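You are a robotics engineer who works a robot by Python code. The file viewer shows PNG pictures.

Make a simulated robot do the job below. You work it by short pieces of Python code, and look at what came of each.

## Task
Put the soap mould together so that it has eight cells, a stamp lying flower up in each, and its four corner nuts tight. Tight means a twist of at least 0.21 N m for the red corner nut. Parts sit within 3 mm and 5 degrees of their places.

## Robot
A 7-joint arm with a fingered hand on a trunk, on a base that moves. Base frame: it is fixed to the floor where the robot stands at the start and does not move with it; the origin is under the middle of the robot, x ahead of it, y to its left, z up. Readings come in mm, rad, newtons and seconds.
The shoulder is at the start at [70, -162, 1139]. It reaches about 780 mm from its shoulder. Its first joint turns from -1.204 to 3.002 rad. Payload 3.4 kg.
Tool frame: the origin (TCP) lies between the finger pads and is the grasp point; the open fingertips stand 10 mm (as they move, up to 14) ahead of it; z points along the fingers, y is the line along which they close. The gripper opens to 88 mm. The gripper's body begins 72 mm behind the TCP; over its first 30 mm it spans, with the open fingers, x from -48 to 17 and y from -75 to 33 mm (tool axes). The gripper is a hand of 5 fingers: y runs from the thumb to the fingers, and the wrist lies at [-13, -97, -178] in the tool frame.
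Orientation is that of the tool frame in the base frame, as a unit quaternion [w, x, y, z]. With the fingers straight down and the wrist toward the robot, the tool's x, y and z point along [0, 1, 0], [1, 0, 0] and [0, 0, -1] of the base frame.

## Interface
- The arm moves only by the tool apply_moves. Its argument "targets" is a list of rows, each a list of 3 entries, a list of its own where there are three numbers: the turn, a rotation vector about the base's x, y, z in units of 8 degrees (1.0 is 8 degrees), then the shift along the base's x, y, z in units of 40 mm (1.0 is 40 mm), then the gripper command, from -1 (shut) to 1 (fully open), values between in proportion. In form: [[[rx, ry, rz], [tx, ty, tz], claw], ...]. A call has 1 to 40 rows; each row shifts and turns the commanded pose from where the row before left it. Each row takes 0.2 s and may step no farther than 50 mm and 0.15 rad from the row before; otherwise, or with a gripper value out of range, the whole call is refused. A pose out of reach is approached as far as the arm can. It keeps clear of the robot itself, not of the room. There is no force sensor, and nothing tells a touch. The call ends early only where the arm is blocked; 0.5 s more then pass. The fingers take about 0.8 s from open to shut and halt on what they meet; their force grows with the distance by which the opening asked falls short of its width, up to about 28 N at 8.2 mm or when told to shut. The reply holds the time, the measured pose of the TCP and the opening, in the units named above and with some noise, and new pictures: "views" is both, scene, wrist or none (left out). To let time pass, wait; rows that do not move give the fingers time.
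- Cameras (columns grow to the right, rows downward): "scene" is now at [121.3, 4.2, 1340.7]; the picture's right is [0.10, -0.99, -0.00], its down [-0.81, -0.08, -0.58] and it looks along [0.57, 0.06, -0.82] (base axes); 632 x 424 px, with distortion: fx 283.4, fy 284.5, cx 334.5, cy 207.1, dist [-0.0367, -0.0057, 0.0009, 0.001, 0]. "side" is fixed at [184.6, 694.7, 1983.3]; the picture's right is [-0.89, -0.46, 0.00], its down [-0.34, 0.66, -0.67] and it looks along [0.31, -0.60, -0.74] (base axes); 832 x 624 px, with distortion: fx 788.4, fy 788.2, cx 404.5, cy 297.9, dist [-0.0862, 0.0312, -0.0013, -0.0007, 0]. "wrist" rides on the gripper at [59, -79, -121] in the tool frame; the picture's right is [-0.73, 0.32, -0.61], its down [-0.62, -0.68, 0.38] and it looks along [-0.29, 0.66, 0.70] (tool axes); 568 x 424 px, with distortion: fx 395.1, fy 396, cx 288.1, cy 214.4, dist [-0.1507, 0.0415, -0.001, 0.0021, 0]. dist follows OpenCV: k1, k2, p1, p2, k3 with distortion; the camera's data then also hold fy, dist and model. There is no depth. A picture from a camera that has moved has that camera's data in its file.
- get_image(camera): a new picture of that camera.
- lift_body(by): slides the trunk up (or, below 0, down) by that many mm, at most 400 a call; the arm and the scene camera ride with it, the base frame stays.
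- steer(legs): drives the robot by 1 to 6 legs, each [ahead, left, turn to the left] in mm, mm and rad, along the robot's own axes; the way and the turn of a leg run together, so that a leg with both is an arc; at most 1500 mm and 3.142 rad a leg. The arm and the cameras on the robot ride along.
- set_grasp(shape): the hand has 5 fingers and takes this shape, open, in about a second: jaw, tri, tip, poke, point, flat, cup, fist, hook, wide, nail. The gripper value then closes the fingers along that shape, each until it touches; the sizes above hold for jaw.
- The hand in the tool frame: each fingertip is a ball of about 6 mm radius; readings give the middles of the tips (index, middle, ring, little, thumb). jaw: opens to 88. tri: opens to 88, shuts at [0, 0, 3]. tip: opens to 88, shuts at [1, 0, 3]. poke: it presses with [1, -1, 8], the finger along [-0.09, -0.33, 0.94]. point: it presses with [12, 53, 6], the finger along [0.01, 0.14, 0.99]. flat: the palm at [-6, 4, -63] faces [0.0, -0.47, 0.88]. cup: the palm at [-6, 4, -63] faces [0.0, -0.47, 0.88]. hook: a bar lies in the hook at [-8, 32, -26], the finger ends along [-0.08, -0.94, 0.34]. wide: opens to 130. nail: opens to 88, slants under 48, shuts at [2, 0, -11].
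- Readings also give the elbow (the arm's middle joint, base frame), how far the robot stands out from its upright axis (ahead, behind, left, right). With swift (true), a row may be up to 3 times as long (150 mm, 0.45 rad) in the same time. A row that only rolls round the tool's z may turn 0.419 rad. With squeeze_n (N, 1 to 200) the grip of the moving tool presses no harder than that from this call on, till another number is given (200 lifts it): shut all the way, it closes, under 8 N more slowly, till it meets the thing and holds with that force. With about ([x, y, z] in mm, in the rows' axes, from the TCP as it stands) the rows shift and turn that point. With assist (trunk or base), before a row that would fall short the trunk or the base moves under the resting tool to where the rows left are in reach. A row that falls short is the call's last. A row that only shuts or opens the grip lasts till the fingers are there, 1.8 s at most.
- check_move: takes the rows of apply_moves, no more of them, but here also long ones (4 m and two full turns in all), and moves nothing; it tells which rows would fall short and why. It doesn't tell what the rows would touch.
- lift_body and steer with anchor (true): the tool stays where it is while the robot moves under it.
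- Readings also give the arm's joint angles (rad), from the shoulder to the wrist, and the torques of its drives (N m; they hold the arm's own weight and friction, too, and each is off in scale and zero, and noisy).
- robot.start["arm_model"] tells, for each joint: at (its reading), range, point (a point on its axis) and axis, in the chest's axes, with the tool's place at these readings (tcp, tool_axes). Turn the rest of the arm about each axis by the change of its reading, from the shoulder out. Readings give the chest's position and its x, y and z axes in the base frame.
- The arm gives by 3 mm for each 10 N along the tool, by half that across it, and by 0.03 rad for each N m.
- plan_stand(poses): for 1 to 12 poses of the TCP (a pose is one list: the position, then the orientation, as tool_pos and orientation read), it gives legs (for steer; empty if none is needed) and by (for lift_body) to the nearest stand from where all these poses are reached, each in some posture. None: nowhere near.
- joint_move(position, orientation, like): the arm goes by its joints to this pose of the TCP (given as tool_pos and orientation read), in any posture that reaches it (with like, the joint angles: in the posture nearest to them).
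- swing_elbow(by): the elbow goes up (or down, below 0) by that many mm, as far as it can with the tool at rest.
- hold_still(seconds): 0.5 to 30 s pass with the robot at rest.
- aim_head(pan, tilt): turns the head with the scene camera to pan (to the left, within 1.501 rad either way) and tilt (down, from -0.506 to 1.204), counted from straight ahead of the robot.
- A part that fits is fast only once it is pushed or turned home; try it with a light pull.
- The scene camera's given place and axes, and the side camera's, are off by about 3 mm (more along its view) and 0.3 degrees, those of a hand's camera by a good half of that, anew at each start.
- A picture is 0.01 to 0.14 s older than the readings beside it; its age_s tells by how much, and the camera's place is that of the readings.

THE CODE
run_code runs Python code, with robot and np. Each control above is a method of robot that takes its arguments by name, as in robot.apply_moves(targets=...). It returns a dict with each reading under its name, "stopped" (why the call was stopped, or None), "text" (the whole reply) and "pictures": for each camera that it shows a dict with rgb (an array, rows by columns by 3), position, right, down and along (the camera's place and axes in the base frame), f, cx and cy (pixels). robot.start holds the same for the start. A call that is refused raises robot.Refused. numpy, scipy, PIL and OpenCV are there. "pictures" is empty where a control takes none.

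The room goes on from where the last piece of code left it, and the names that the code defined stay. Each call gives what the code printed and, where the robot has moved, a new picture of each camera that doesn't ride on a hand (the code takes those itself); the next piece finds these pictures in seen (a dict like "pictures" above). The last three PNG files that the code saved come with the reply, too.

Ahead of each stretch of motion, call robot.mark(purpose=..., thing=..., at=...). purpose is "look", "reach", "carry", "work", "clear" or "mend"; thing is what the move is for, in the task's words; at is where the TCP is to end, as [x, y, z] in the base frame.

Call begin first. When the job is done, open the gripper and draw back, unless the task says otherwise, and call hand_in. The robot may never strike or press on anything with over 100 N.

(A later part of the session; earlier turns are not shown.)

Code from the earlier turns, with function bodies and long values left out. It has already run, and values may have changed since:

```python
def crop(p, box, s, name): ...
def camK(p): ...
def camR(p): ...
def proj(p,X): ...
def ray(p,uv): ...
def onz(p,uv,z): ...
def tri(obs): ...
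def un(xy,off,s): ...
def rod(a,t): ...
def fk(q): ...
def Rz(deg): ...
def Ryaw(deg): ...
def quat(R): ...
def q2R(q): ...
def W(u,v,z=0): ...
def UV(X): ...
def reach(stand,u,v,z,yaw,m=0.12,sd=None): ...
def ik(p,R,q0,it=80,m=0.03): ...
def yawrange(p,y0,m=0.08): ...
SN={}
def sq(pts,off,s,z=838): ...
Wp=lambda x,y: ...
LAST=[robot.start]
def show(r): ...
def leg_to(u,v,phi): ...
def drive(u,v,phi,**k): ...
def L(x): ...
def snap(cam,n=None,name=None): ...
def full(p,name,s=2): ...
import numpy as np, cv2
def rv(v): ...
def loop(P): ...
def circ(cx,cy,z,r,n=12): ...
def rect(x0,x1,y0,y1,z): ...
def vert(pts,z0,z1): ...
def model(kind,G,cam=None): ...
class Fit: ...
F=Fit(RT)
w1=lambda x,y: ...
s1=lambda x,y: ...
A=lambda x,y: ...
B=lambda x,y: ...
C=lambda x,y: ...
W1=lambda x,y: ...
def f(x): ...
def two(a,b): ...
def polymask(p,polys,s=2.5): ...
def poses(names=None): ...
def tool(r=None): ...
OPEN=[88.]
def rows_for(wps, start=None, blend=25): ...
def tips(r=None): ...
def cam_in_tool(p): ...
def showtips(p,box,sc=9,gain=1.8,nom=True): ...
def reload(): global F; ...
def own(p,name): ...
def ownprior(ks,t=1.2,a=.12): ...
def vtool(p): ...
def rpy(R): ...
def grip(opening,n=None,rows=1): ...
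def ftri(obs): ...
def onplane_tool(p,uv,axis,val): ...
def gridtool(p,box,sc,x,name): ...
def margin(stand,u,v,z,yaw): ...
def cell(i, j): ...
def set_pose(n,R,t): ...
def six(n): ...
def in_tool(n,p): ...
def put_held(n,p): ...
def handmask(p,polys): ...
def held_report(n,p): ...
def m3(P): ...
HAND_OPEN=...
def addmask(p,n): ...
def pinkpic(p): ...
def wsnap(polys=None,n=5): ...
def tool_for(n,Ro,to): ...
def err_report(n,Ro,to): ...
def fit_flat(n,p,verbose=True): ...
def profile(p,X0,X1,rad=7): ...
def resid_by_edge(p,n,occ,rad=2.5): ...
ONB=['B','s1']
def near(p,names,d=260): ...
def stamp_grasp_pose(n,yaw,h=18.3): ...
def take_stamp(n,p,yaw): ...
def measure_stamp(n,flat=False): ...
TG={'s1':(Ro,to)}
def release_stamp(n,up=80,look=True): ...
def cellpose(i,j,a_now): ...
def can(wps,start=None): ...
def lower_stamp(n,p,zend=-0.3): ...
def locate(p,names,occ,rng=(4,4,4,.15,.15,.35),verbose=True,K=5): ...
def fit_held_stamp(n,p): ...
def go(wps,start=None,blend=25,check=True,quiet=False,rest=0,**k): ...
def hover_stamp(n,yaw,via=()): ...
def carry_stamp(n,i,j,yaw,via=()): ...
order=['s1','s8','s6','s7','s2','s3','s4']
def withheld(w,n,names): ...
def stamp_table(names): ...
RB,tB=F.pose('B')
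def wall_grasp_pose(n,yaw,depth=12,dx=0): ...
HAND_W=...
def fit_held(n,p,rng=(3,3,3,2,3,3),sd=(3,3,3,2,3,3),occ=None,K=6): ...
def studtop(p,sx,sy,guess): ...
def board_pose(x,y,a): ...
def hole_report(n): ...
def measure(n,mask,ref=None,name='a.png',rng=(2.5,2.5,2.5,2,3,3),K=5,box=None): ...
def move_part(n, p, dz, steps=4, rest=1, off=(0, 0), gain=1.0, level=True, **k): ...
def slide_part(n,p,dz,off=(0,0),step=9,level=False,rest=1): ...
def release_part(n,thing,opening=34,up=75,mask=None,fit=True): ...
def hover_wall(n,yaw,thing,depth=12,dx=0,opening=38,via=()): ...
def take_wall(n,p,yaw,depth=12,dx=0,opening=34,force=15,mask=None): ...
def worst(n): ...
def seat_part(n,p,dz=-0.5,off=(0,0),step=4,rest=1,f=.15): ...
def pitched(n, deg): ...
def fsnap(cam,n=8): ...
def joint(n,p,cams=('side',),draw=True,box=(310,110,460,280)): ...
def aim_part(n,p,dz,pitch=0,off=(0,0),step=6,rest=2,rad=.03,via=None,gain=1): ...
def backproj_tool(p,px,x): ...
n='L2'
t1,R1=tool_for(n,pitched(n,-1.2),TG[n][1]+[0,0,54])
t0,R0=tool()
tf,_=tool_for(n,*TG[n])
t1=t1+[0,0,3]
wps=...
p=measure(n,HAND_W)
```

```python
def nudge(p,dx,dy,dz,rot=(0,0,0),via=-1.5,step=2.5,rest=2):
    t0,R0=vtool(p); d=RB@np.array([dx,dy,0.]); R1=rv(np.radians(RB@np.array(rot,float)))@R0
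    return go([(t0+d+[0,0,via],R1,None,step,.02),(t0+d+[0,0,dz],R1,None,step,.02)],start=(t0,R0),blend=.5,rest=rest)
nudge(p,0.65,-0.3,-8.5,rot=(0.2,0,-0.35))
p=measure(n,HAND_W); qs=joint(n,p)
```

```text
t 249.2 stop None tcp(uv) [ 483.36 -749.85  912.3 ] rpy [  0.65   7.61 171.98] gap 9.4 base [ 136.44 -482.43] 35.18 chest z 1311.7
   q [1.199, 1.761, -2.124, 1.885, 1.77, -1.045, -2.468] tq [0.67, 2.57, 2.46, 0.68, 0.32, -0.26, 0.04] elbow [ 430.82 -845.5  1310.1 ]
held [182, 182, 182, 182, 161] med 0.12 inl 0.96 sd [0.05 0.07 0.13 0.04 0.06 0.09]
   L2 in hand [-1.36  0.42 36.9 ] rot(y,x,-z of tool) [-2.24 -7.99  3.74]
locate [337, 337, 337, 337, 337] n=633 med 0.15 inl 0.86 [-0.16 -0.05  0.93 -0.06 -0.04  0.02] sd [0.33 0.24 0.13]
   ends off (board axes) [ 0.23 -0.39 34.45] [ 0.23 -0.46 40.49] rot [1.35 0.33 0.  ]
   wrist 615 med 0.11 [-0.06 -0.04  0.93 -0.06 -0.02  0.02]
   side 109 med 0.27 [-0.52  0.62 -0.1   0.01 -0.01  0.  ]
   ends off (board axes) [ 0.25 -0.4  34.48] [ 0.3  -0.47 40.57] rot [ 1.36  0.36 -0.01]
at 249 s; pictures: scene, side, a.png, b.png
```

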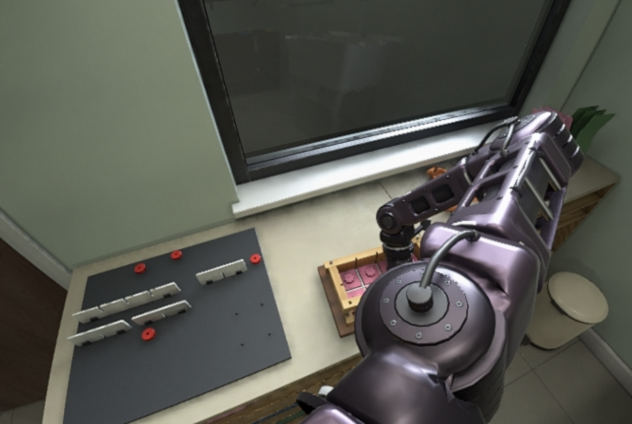

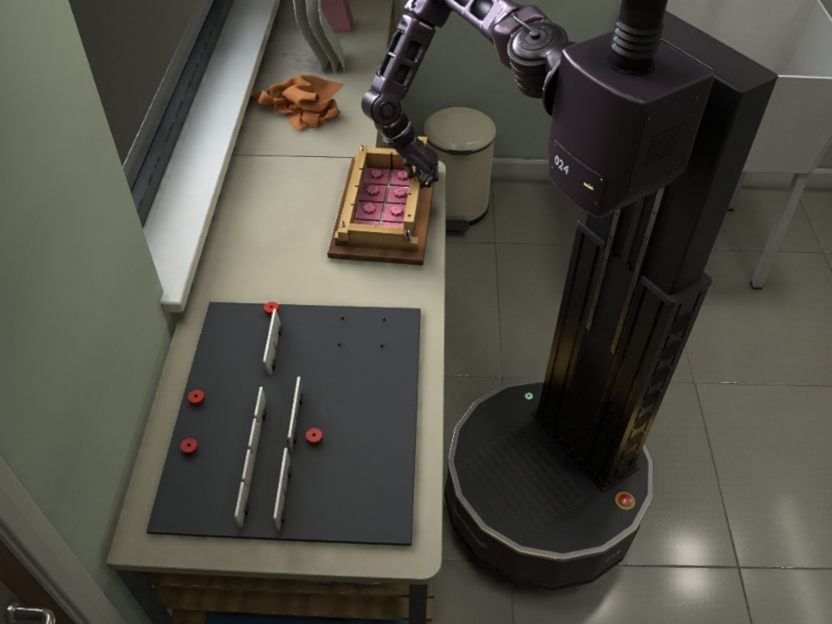

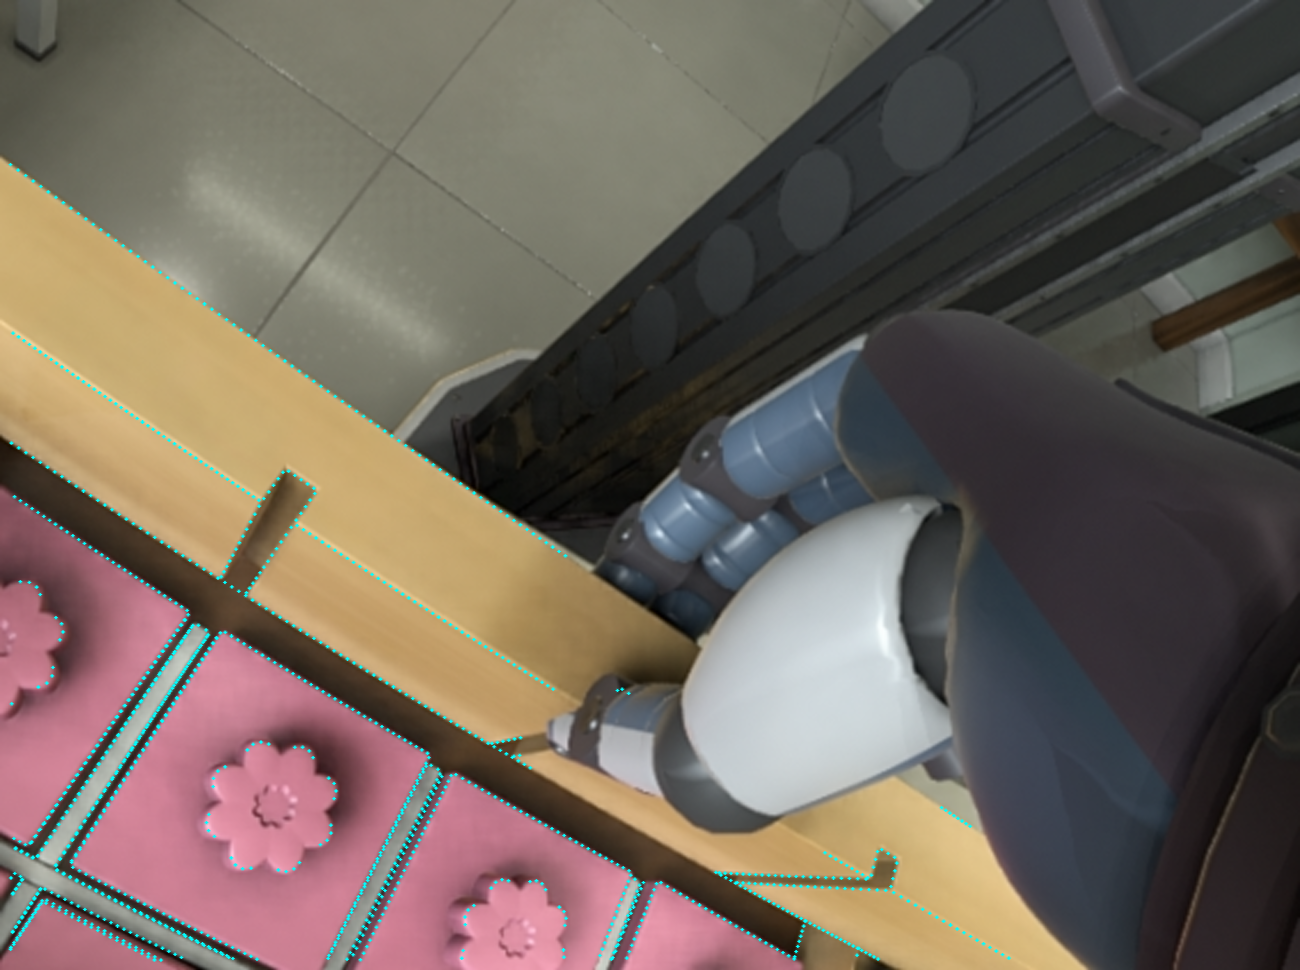

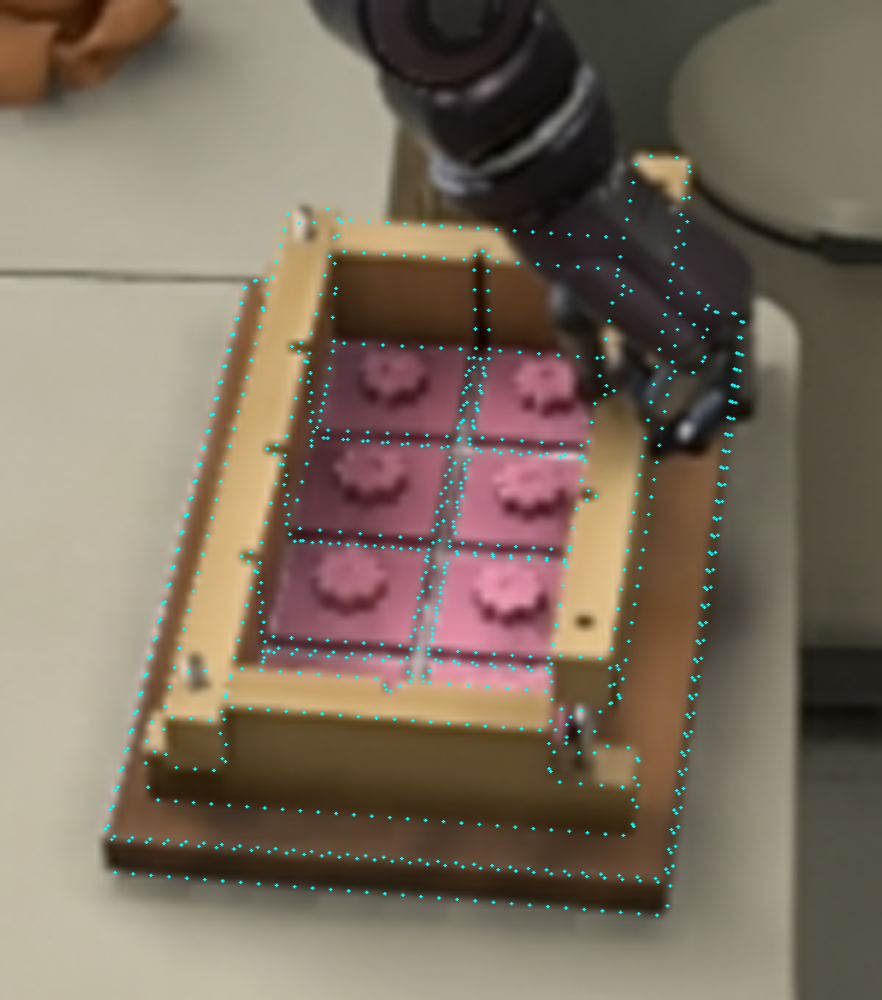

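```python
t0,R0=vtool(p); R1=rv(np.radians(RB@np.array([-1.2,-0.2,0])))@R0
go([(t0+[0,0,-10],R0,None,3),(t0+RB@[-0.3,0.2,-25],R1,None,5)],start=(t0,R0),blend=1,rest=2)
p=measure(n,HAND_W); qs=joint(n,p)
```

```text
t 251.3 stop None tcp(uv) [ 482.12 -750.6   889.4 ] rpy [  1.51   7.81 172.04] gap 9.4 base [ 136.44 -482.43] 35.18 chest z 1311.7
   q [1.166, 1.681, -2.182, 1.831, 1.78, -0.951, -2.461] tq [1.1, 3.21, 1.99, 0.68, 0.21, -0.32, 0.06] elbow [ 448.93 -836.09 1302.1 ]
held [184, 184, 184, 184, 148] med 0.12 inl 0.96 sd [0.05 0.07 0.13 0.04 0.06 0.1 ]
   L2 in hand [-1.22  0.53 36.97] rot(y,x,-z of tool) [-1.91 -8.14  3.82]
locate [311, 311, 310, 310, 309] n=630 med 0.18 inl 0.85 [-0.28  0.92 -0.92 -0.12 -0.06  0.03] sd [0.29 0.23 0.12]
   ends off (board axes) [-0.6  -0.73 13.66] [-0.96 -0.73 13.21] rot [-0.1   0.36  0.08]
   wrist 627 med 0.11 [-0.21  1.11 -0.85 -0.18 -0.04  0.03]
   side 98 med 0.33 [-0.55  0.67 -0.1   0.01 -0.01  0.  ]
   ends off (board axes) [-0.61 -0.73 13.72] [-0.88 -0.74 13.35] rot [-0.08  0.4   0.06]
at 251 s; pictures: scene, side, a.png, b.png
```

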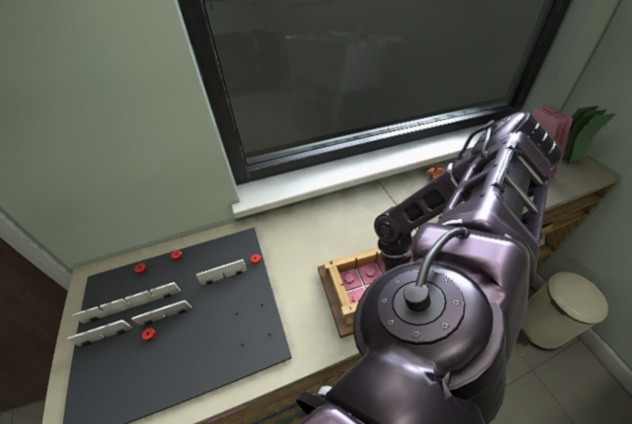

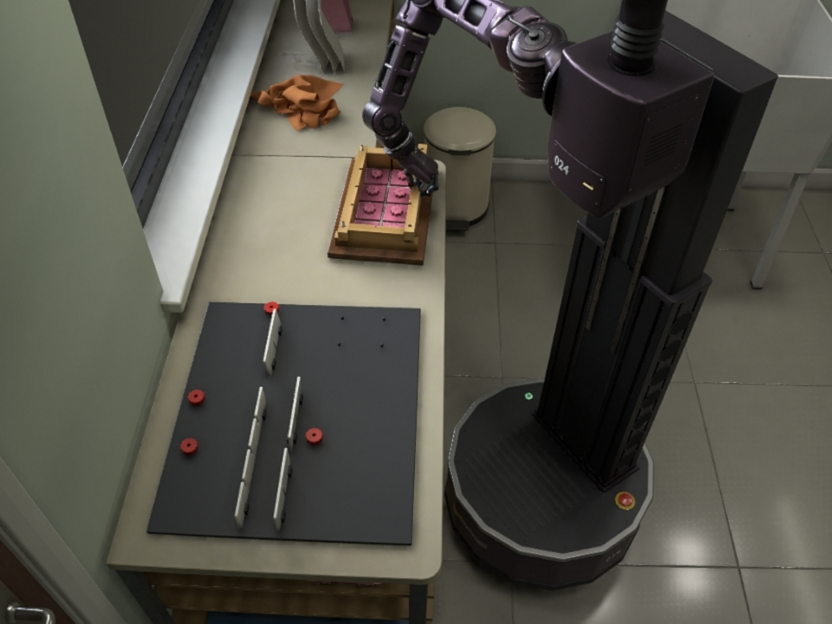

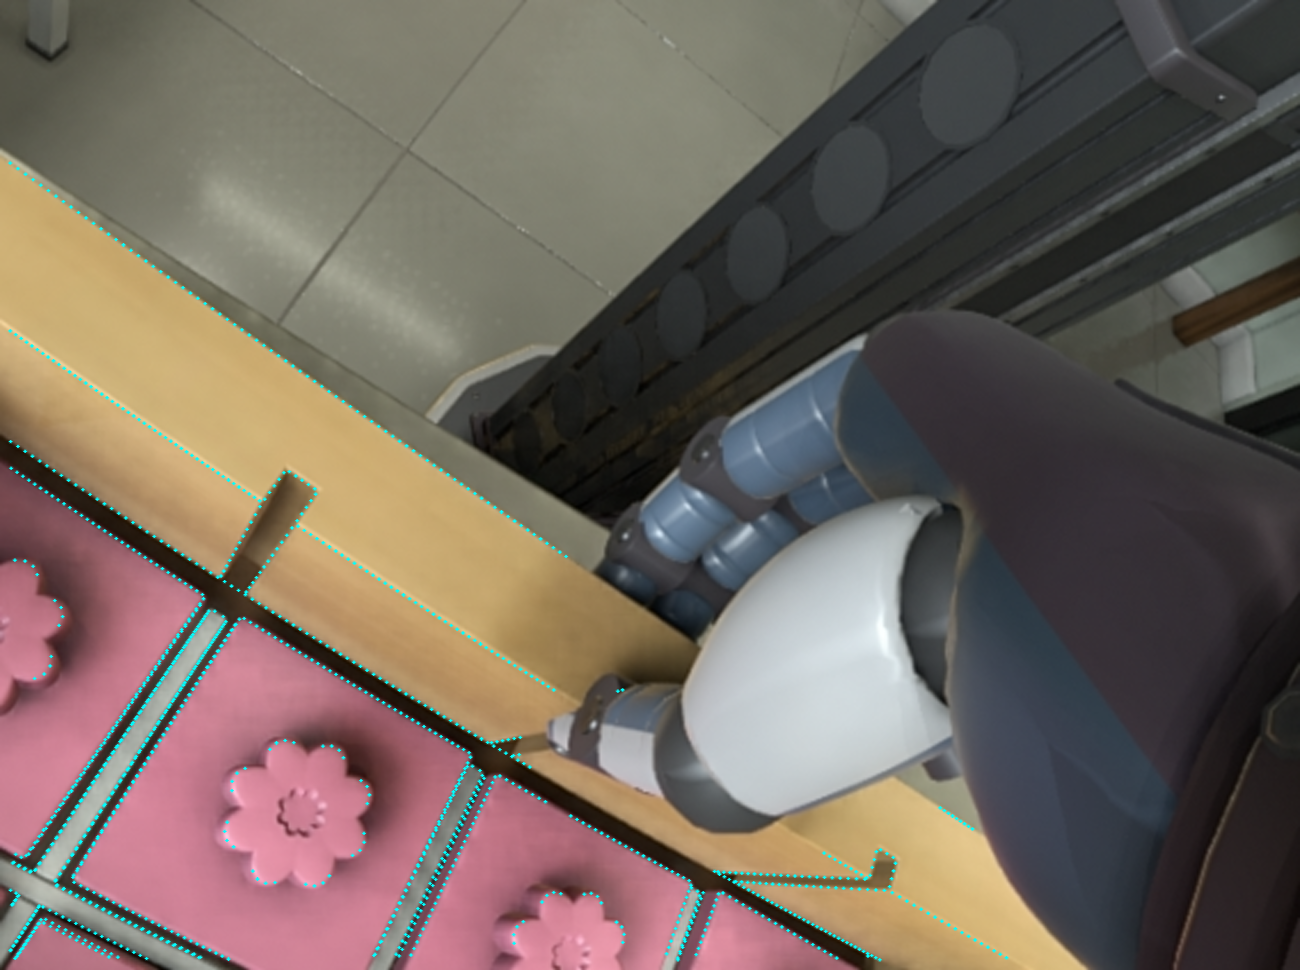

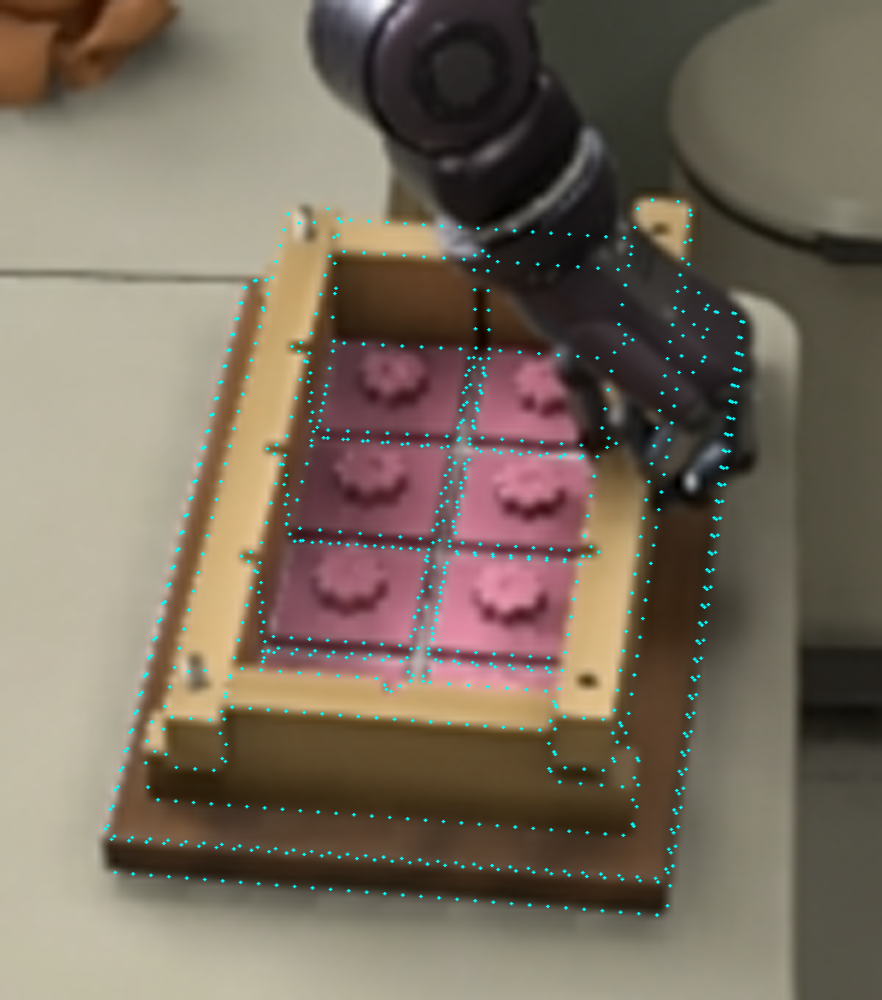

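```python
seat_part(n,p,dz=-0.6,off=(-0.6,-0.2),rest=2)
p=measure(n,HAND_W); qs=joint(n,p)
```

```text
seat step [  0.08   0.52 -14.16]
t 253.2 stop None tcp(uv) [ 482.79 -750.36  875.1 ] rpy [  1.53   7.97 172.05] gap 9.3 base [ 136.44 -482.43] 35.18 chest z 1311.8
   q [1.14, 1.627, -2.213, 1.785, 1.812, -0.888, -2.484] tq [1.23, 3.79, 1.34, 0.58, 0.12, -0.35, 0.03] elbow [ 459.1  -824.51 1293.4 ]
held [178, 178, 178, 174, 158] med 0.12 inl 0.95 sd [0.06 0.07 0.12 0.04 0.07 0.1 ]
   L2 in hand [-0.82  1.2  34.67] rot(y,x,-z of tool) [-1.71 -9.95  3.98]
locate [289, 289, 289, 289, 245] n=623 med 0.18 inl 0.84 [-1.24  0.47  0.6  -0.09 -0.04  0.01] sd [0.26 0.19 0.1 ]
   ends off (board axes) [-0.18 -0.69  1.18] [-1.1  -0.69  0.37] rot [-0.18  2.03  0.2 ]
   wrist 599 med 0.12 [-1.25  0.51  0.67 -0.11 -0.04  0.  ]
   side 104 med 0.26 [-0.55  0.73 -0.02  0.01 -0.01  0.  ]
   ends off (board axes) [-0.18 -0.71  1.22] [-0.99 -0.71  0.54] rot [-0.16  2.    0.18]
at 253 s; pictures: scene, side, a.png, b.png
```

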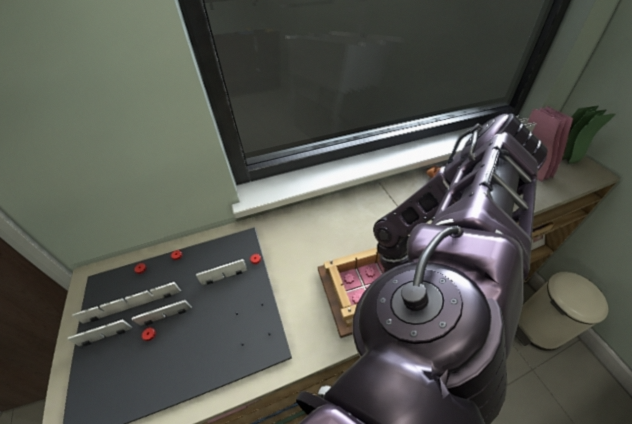

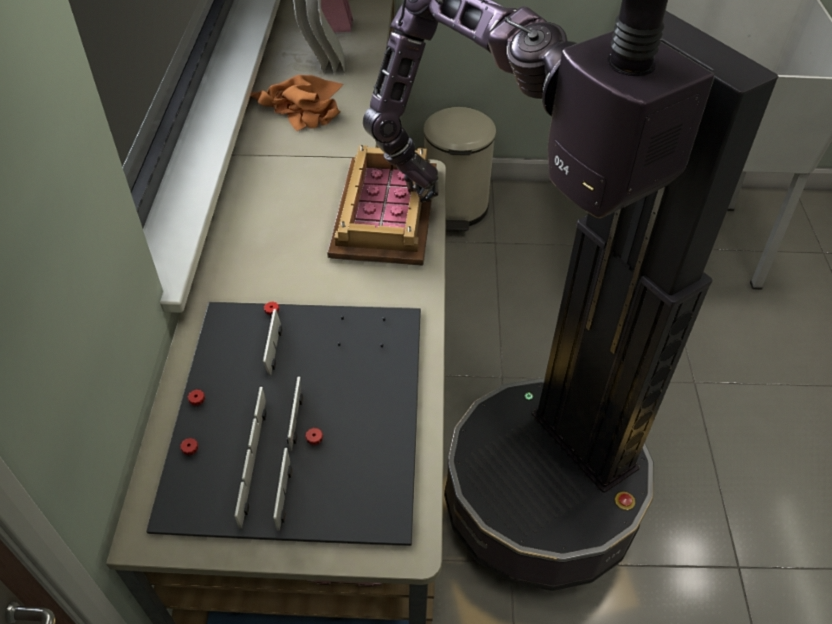

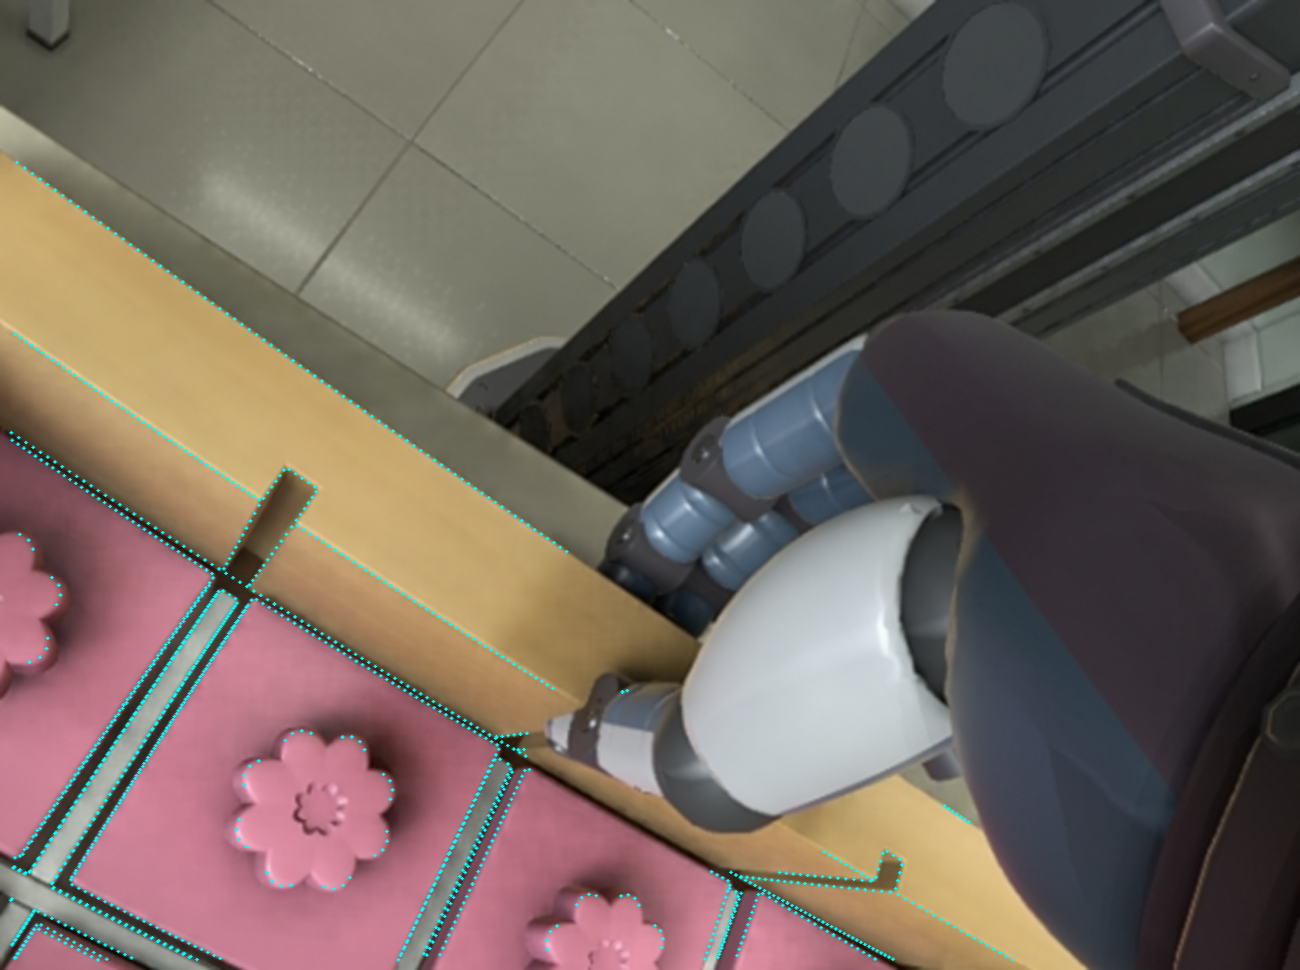

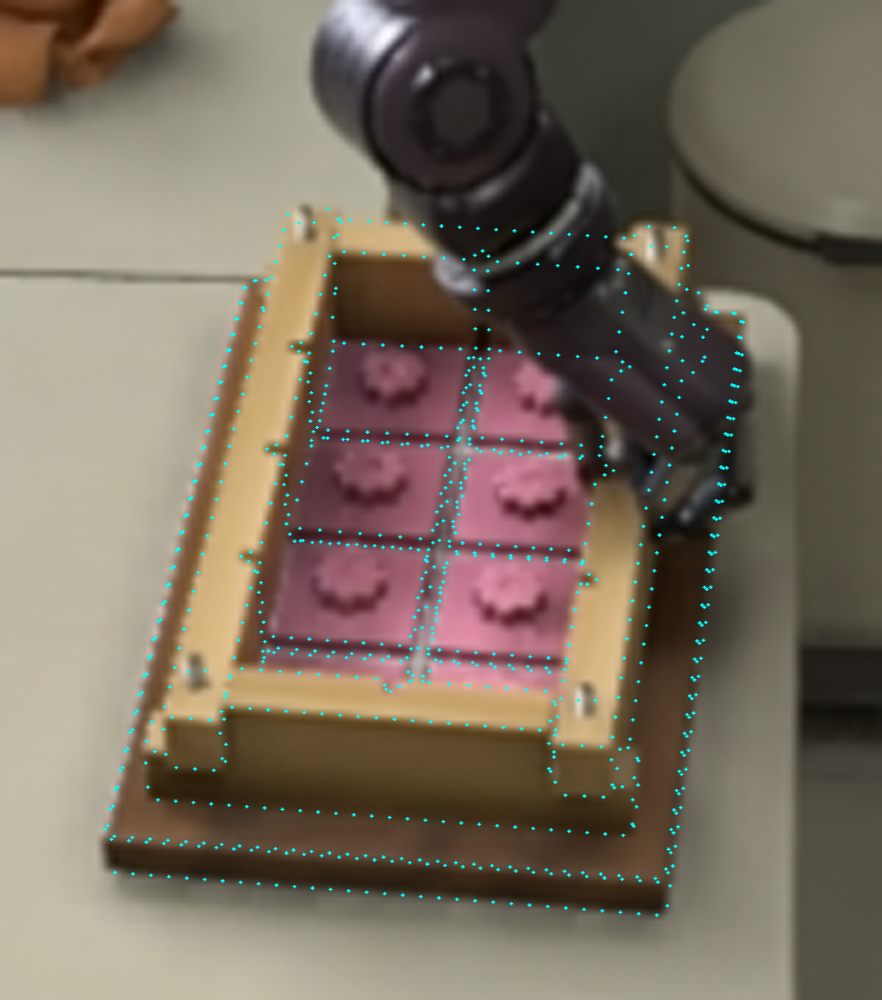

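```python
def release_part(n,thing,opening=34,up=75,mask=None,ramp=(),top=38):
    t,R=tool(); robot.mark(purpose='clear',thing=thing,at=L(W(*(t+[0,0,up]))))
    robot.apply_moves(targets=[[[0,0,0],[0,0,0],o/44-1] for o in list(ramp)+[opening]],views='none'); OPEN[0]=opening
    go([(t+[0,0,22],R,opening,18),(t+[0,0,up],R,top,35)],quiet=True,rest=1)
    p=wsnap(mask or HAND_OPEN); occ=ONB+[n]; Rn,tn=F.pose(n); set_pose(n,Rz(F.G[n+'.a']),np.r_[tn[:2],TG[n][1][2]]); locate(p,ONB,occ)
    k6=six(n); F.multi(p,[n],occ,k6,(1.5,1.5,2,1,1,1),{k:(F.G[k],s) for k,s in zip(k6,(1.5,1.5,2,1,1,1))},K=4,step=3); hole_report(n); ONB.append(n)
    F.draw(p,occ,'b.png',occ=occ,gain=1.15); return p
p=release_part('L2','long wall',ramp=(15,21))
show(LAST[0]);
q=fsnap('side'); F.draw(q,ONB,'a.png',occ=ONB,box=(310,110,460,280));
```

```text
locate [366, 365, 365, 365, 243] n=771 med 0.21 inl 0.85 [-0.81 -1.22  0.72 -0.03  0.01  0.04] sd [0.35 0.33 0.16]
   ends off (board axes) [ 0.79 -0.89  1.7 ] [ 0.34 -0.89  1.04] rot [-0.15  0.41  0.1 ]
t 256.6 stop None tcp(uv) [ 483.22 -749.67  949.1 ] rpy [  1.44   7.9  172.04] gap 38.1 base [ 136.44 -482.43] 35.18 chest z 1311.7
   q [1.185, 1.852, -1.988, 1.983, 1.742, -1.173, -2.407] tq [0.18, 2.88, 2.75, 1.0, 0.33, -0.2, 0.07] elbow [ 408.94 -857.55 1322.1 ]
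at 257 s; pictures: scene, side, b.png, a.png
```

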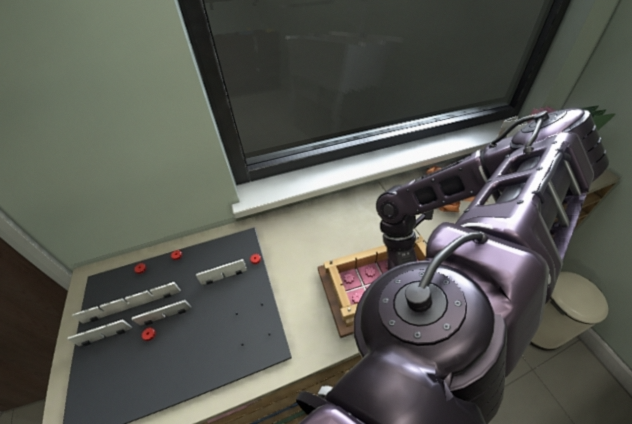

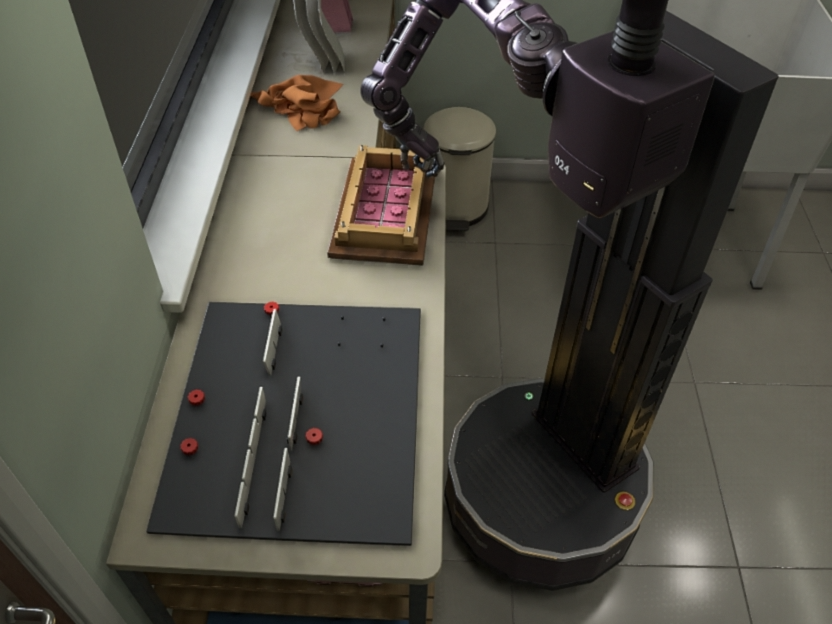

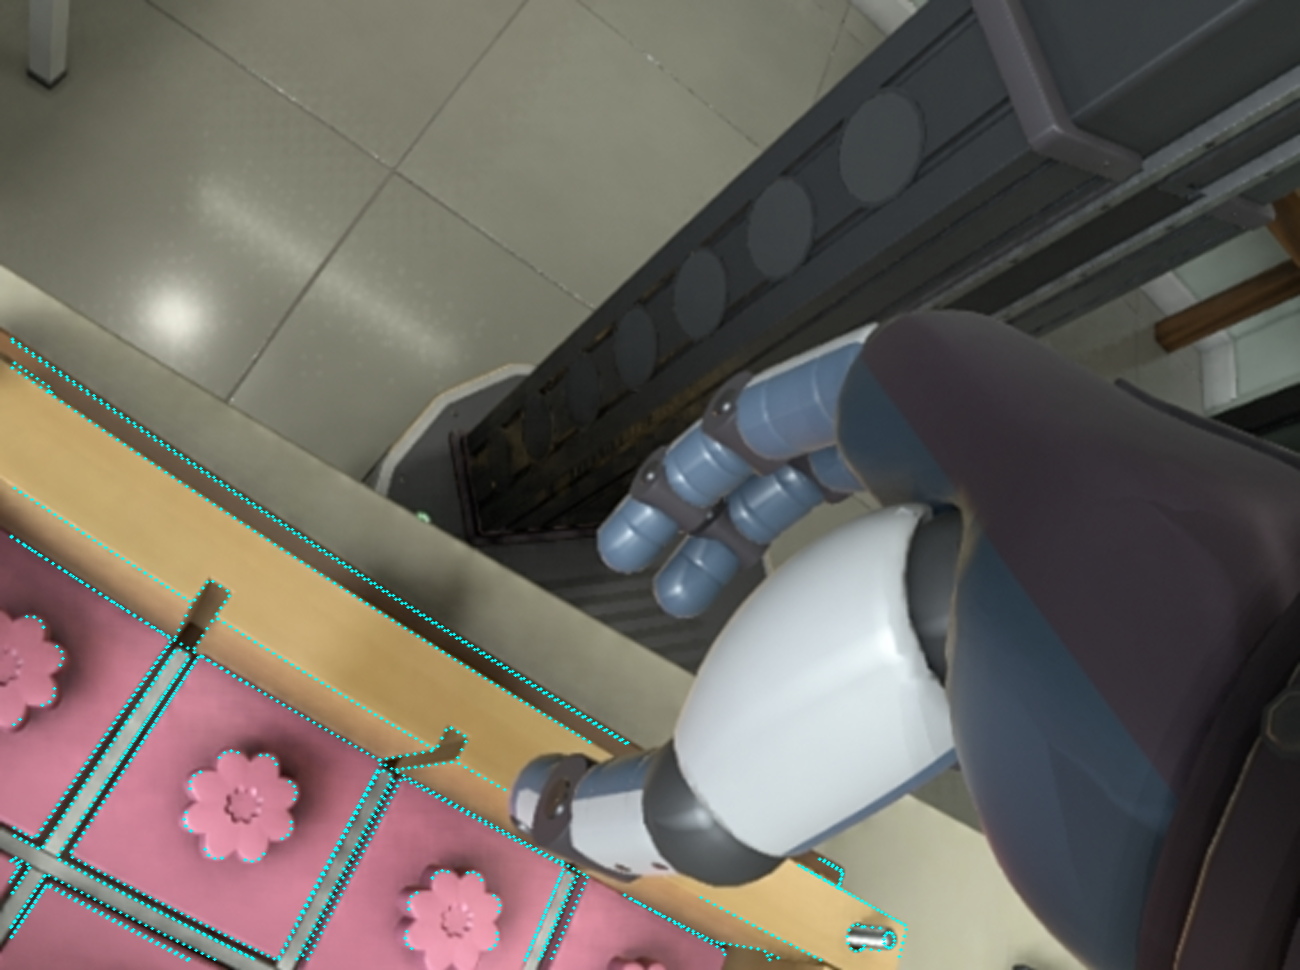

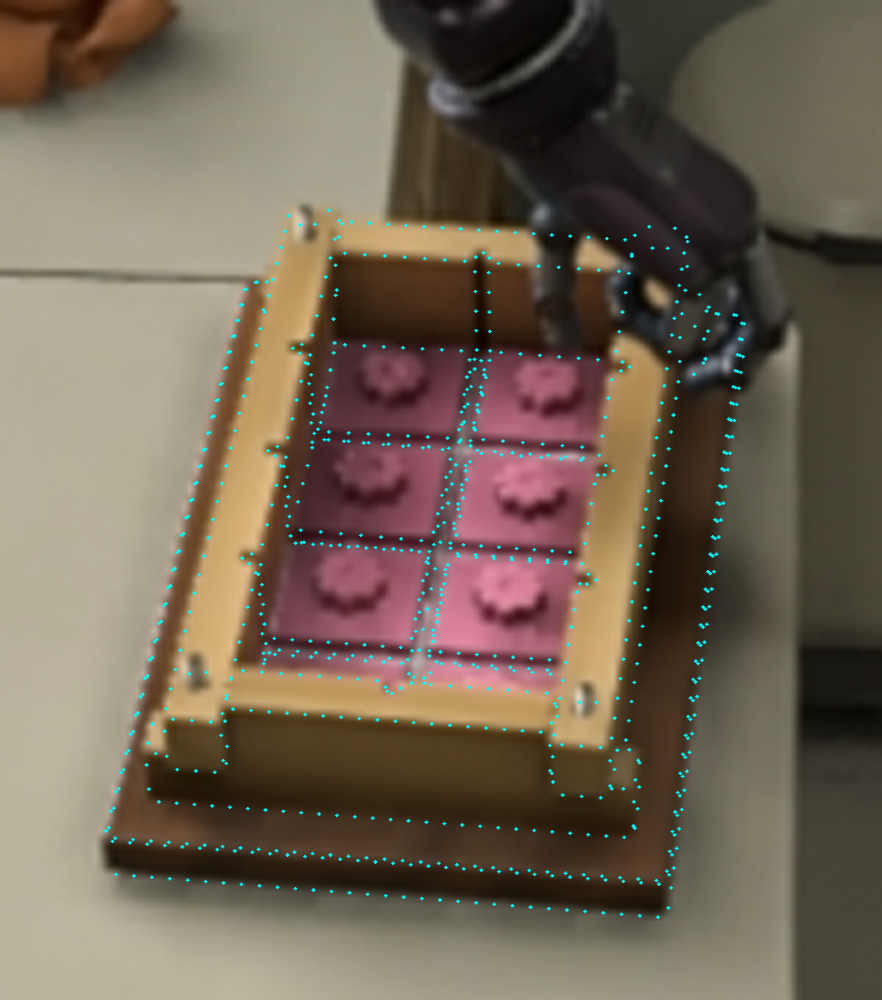

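```python
for k in list(SN)[-32:]:
    if SN[k]['cam']=='wrist': print(k,SN[k]['state']['time'],UV(SN[k]['state']['tool_pos']))
print(order, [F.on[x] for x in ONB if x in F.on])
poses(ONB)
```

```text
w71 199.4 [ 545.97 -882.1   873.2 ]
w72 202.4 [ 546.65 -882.53  949.  ]
w73 208.7 [ 808.48 -285.41  901.8 ]
w74 212.1 [ 810.56 -288.04  863.  ]
w75 217.6 [ 623.01 -763.14  924.  ]
w76 219.2 [ 628.19 -761.04  920.5 ]
w77 220.2 [ 626.03 -762.57  919.3 ]
w79 221.6 [ 627.48 -764.91  911.8 ]
w81 223.3 [ 626.95 -763.45  904.6 ]
w83 225.1 [ 627.8  -765.17  886.4 ]
w85 226.8 [ 626.52 -764.13  874.9 ]
w87 229.9 [ 626.44 -760.77  946.3 ]
w88 234.2 [ 711.95 -317.27  909.4 ]
w89 235.4 [ 705.79 -318.14  885.9 ]
w90 238.3 [ 706.92 -316.68  863.9 ]
w91 245.9 [ 485.53 -750.87  934.2 ]
w93 247.7 [ 481.78 -749.44  920.9 ]
w95 249.2 [ 483.36 -749.85  912.3 ]
w97 251.3 [ 482.12 -750.6   889.4 ]
w99 253.2 [ 482.79 -750.36  875.1 ]
w101 256.6 [ 483.22 -749.67  949.1 ]
['s1', 's8', 's6', 's7', 's2', 's3', 's4'] ['zb', 'zb', 'zb', 'zb', 'zb', 'zb', 'zb', 'zb', 'zb', 'zb', 'zb', 'zb', 'zb']
B [ 554.89 -756.75    0.     -4.32    0.      0.  ]
s1 [ 577.9  -848.26    0.    -92.7     0.      0.  ]
s8 [ 583.16 -789.63    0.     -5.48    0.      0.  ]
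s6 [ 517.96 -844.8     0.     -4.75    0.      0.  ]
s7 [ 522.26 -784.03    0.    -94.04    0.      0.  ]
s2 [ 591.25 -668.41    0.    -93.96    0.      0.  ]
s3 [ 531.52 -664.71    0.     -6.      0.      0.  ]
s4 [ 588.45 -729.9     0.    -94.07    0.      0.  ]
S2 [ 565.17 -628.27    0.17  175.65   -0.13   -0.11]
s5 [ 527.53 -724.64    0.     -4.17    0.      0.  ]
S1 [ 544.63 -885.4     0.35   -4.37   -0.03    0.16]
L1 [ 622.04 -760.94    0.63   85.7     0.04   -0.03]
L2 [ 487.4  -752.59    1.37  -94.22   -0.41   -0.15]
at 257 s; pictures: none, as the robot has not moved
```

```python
pw=SN['w87']; occ=[x for x in ONB if x!='L2']
locate(pw,[x for x in occ if x!='s4'],occ)
for s in ['s4','s8','s2']:
    k3=[s+'.u',s+'.v',s+'.a']; G0={k:F.G[k] for k in k3}
    out=F.multi(pw,[s],occ,k3,(4,4,4),{k:(F.G[k],3) for k in k3},K=4,step=2); print(s,[round(o[0]) for o in out],[F.G[k]-G0[k] for k in k3])
    if s!='s4': F.G.update(G0)
stamp_table(['s4','s8','s2'])
F.draw(pw,occ,'a.png',occ=occ,gain=1.3,box=(0,220,330,424));
F.draw(q,ONB,'b.png',occ=ONB,box=(340,170,420,240),gain=1.3); crop(q,(340,170,420,240),12,'c.png')
```

```text
locate [378, 378, 378, 377, 377] n=761 med 0.24 inl 0.88 [-0.99  1.47  0.03  0.03  0.03 -0.01] sd [0.23 0.23 0.11]
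s4 [207, 207, 140, 112] [-1.9347601706878095, -0.02474545719815069, 0.021319592229090745]
s8 [59, 59, 59, 59] [-0.5690300637204473, -0.0016347957737252727, 1.241001765783591]
s2 [101, 101, 101, 61] [-0.20314959043196268, -2.5623532431105787, -0.003529303077286272]
s4 [29.52 29.13] rot 0.3 x 2.8 56.3 y 2.4 55.9
s8 [ 30.67 -30.65] rot -1.2 x 3.5 57.8 y -57.8 -3.5
s2 [29.6  90.83] rot 0.4 x 2.8 56.4 y 64.0 117.6
at 257 s; pictures: a.png, b.png, c.png
```

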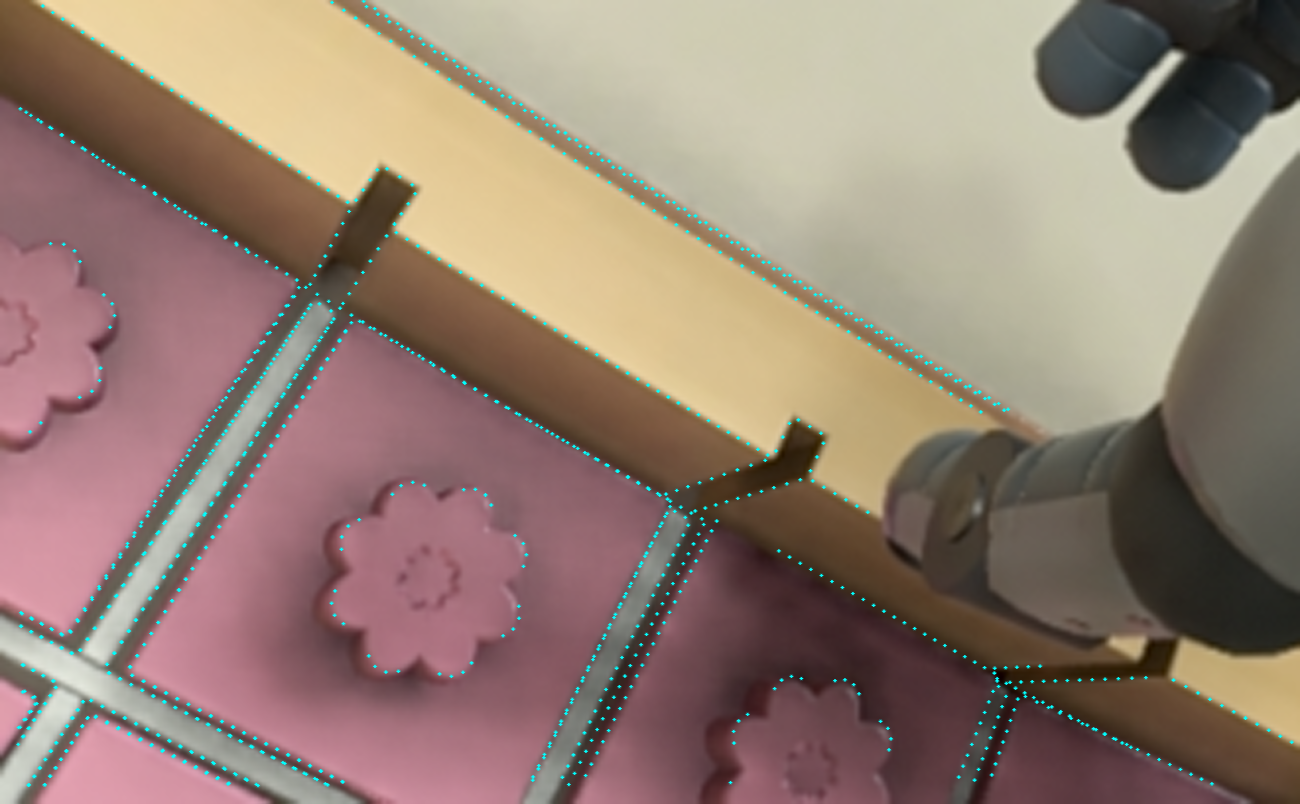

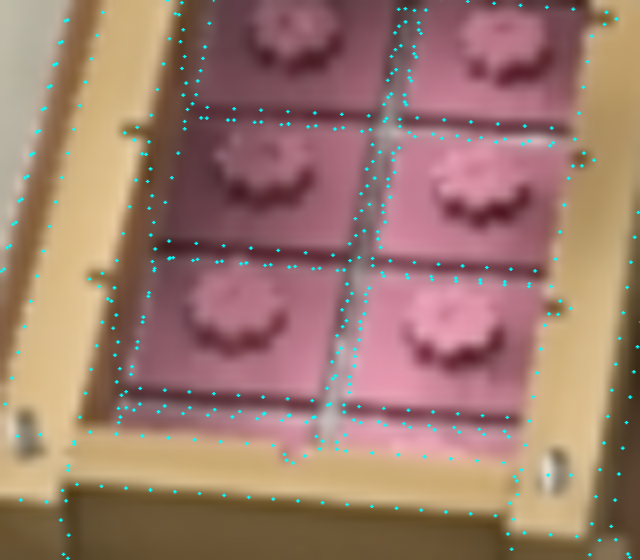

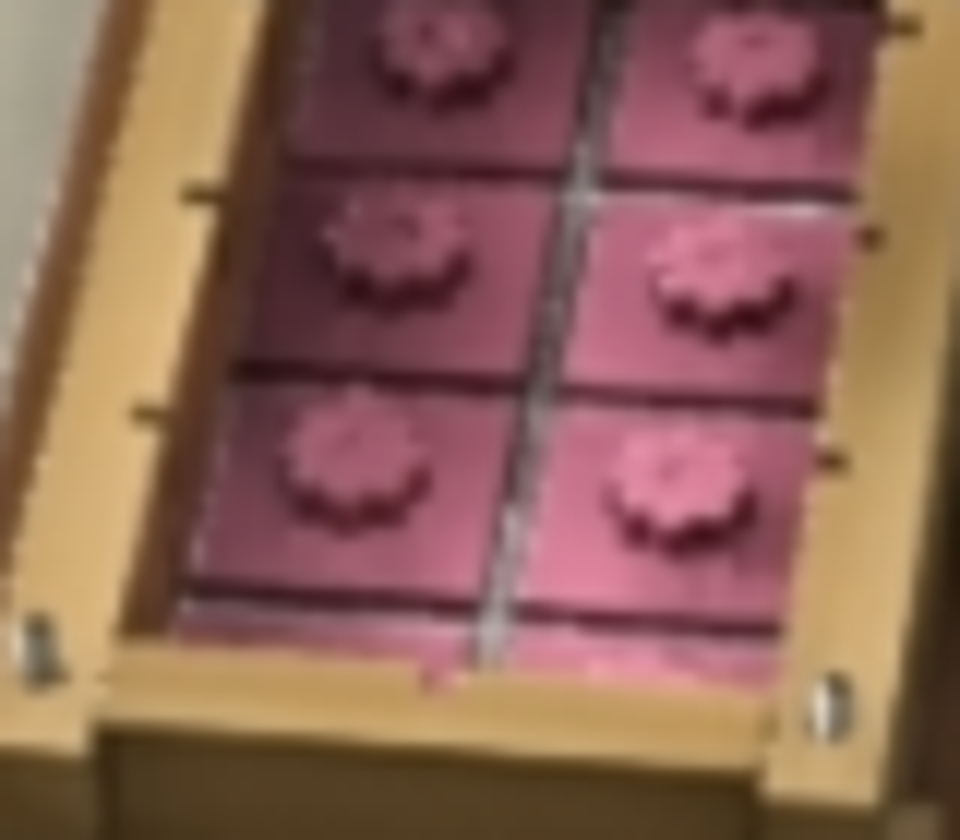

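```python
c=board_pose(0,0,0)[1]; cl=board_pose(0,60,0)[1]; cr=board_pose(0,-60,0)[1]
tasks={'D':(742,-117,862,0),'Dup':(742,-117,950,0),'C1':(683,-57,862,0),'C3':(741,-356,862,0),'Dp':(c[0],c[1],875,-4),'Dpu':(c[0],c[1],950,-4),'Cl':(cl[0],cl[1],875,-94),'Cr':(cr[0],cr[1],875,-94),'Cru':(cr[0],cr[1],940,-94),'Cl+':(cl[0],cl[1],875,86),'Cr+':(cr[0],cr[1],875,86)}
print(list(tasks))
for st in [(136,-278,20,172),(136,-278,10,172),(136,-250,20,172),(136,-310,20,172),(136,-310,35,172),(136,-350,35,172),(136,-400,45,172),(100,-278,20,172),(136,-310,20,130),(136,-380,35,130)]:
    print(st,[margin(st,*t) for t in tasks.values()])
print(robot.start['arm_model'])
```

```text
['D', 'Dup', 'C1', 'C3', 'Dp', 'Dpu', 'Cl', 'Cr', 'Cru', 'Cl+', 'Cr+']
(136, -278, 20, 172) [0.25, 0.25, 0.25, 0.25, 0.25, 0.25, 0.25, 0.25, 0.25, 0.05, 0]
(136, -278, 10, 172) [0, 0.25, 0.05, 0.25, 0.25, 0.25, 0.25, 0.25, 0.25, 0.05, 0]
(136, -250, 20, 172) [0.25, 0.25, 0.25, 0.25, 0.25, 0.25, 0.25, 0.25, 0.25, 0, 0]
(136, -310, 20, 172) [0.25, 0.25, 0.15, 0.25, 0.25, 0.25, 0.15, 0.25, 0.25, 0.25, 0]
(136, -310, 35, 172) [0.25, 0.25, 0.25, 0.25, 0.25, 0.25, 0.15, 0.25, 0.25, 0, 0]
(136, -350, 35, 172) [0.25, 0.25, 0.25, 0.25, 0.05, 0.25, 0.05, 0.25, 0.25, 0.05, 0]
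(136, -400, 45, 172) [0.25, 0.25, 0.25, 0.25, 0.05, 0.15, 0, 0.05, 0.25, 0.15, 0]
(100, -278, 20, 172) [0, 0.25, 0.25, 0.25, 0.25, 0.25, 0.25, 0.25, 0.25, 0, 0]
(136, -310, 20, 130) [0.25, 0.25, 0.25, 0.25, 0.25, 0.25, 0.05, 0.25, 0.25, 0.15, 0]
(136, -380, 35, 130) [0.25, 0.25, 0.25, 0.25, 0.15, 0.25, 0.05, 0.25, 0.25, 0.15, 0]
{'at': [0.90408, 2.0944, -0.71698, 2.01236, 1.91114, -1.01247, 0.08604], 'range': [[-1.15192, 2.96706], [-0.40143, 2.56563], [-2.56563, 2.56563], [0.03491, 2.51327], [-2.86234, 2.86234], [-1.41372, 1.41372], [-3.00197, 3.00197]], 'point': [[70.5, -92.3, 0.2], [70.5, -158.9, 0.4], [34.1, -239.1, 29.2], [-24.8, -435.6, 103.4], [59.2, -455.8, 121.5], [235.6, -442.8, 136.5], [268.7, -442.9, 92.6]], 'axis': [[0.0, -1.0, 0.0024], [-0.6188, -0.0019, -0.7856], [-0.3928, -0.8653, 0.3114], [-0.1062, 0.3791, 0.9192], [0.9937, 0.0732, 0.0846], [0.0687, -0.9961, 0.0556], [0.6014, -0.0031, -0.7989]], 'slides': [False, False, False, False, False, False, False], 'tcp': [332.4, -430.9, -41.4], 'tool_axes': [[0.0, 1.0, -0.0039], [1.0, 0.0, -0.0005], [-0.0005, -0.0039, -1.0]]}
at 257 s; pictures: none, as the robot has not moved
```

```python
n='D'; print(F.kind[n]); 
t,R=wall_grasp_pose(n,0,10,-15); print(t)
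robot.mark(purpose='reach',thing='long divider',at=L(W(*t)))
drive(134,-268,20)
t0,R0=tool()
via=[(np.r_[560,-380,965],78,24,42,.14)]
print(can(via+[(t+[0,0,90],R,22),(t+[0,0,40],R,22,25),(t,R,22,12)]))
```

```text
D
[ 743.29 -102.17  861.97]
t 258.9 stop None tcp(uv) [ 406.56 -619.13  948.4 ] rpy [  1.54   7.84 157.28] gap 38.1 base [ 136.46 -275.17] 20.74 chest z 1311.4
   q [1.185, 1.85, -1.988, 1.983, 1.742, -1.171, -2.409] tq [0.31, 2.65, 2.59, 1.06, 0.22, -0.18, 0.07] elbow [ 311.14 -701.42 1322.2 ]
every row is in reach
at 259 s; pictures: scene, side
```

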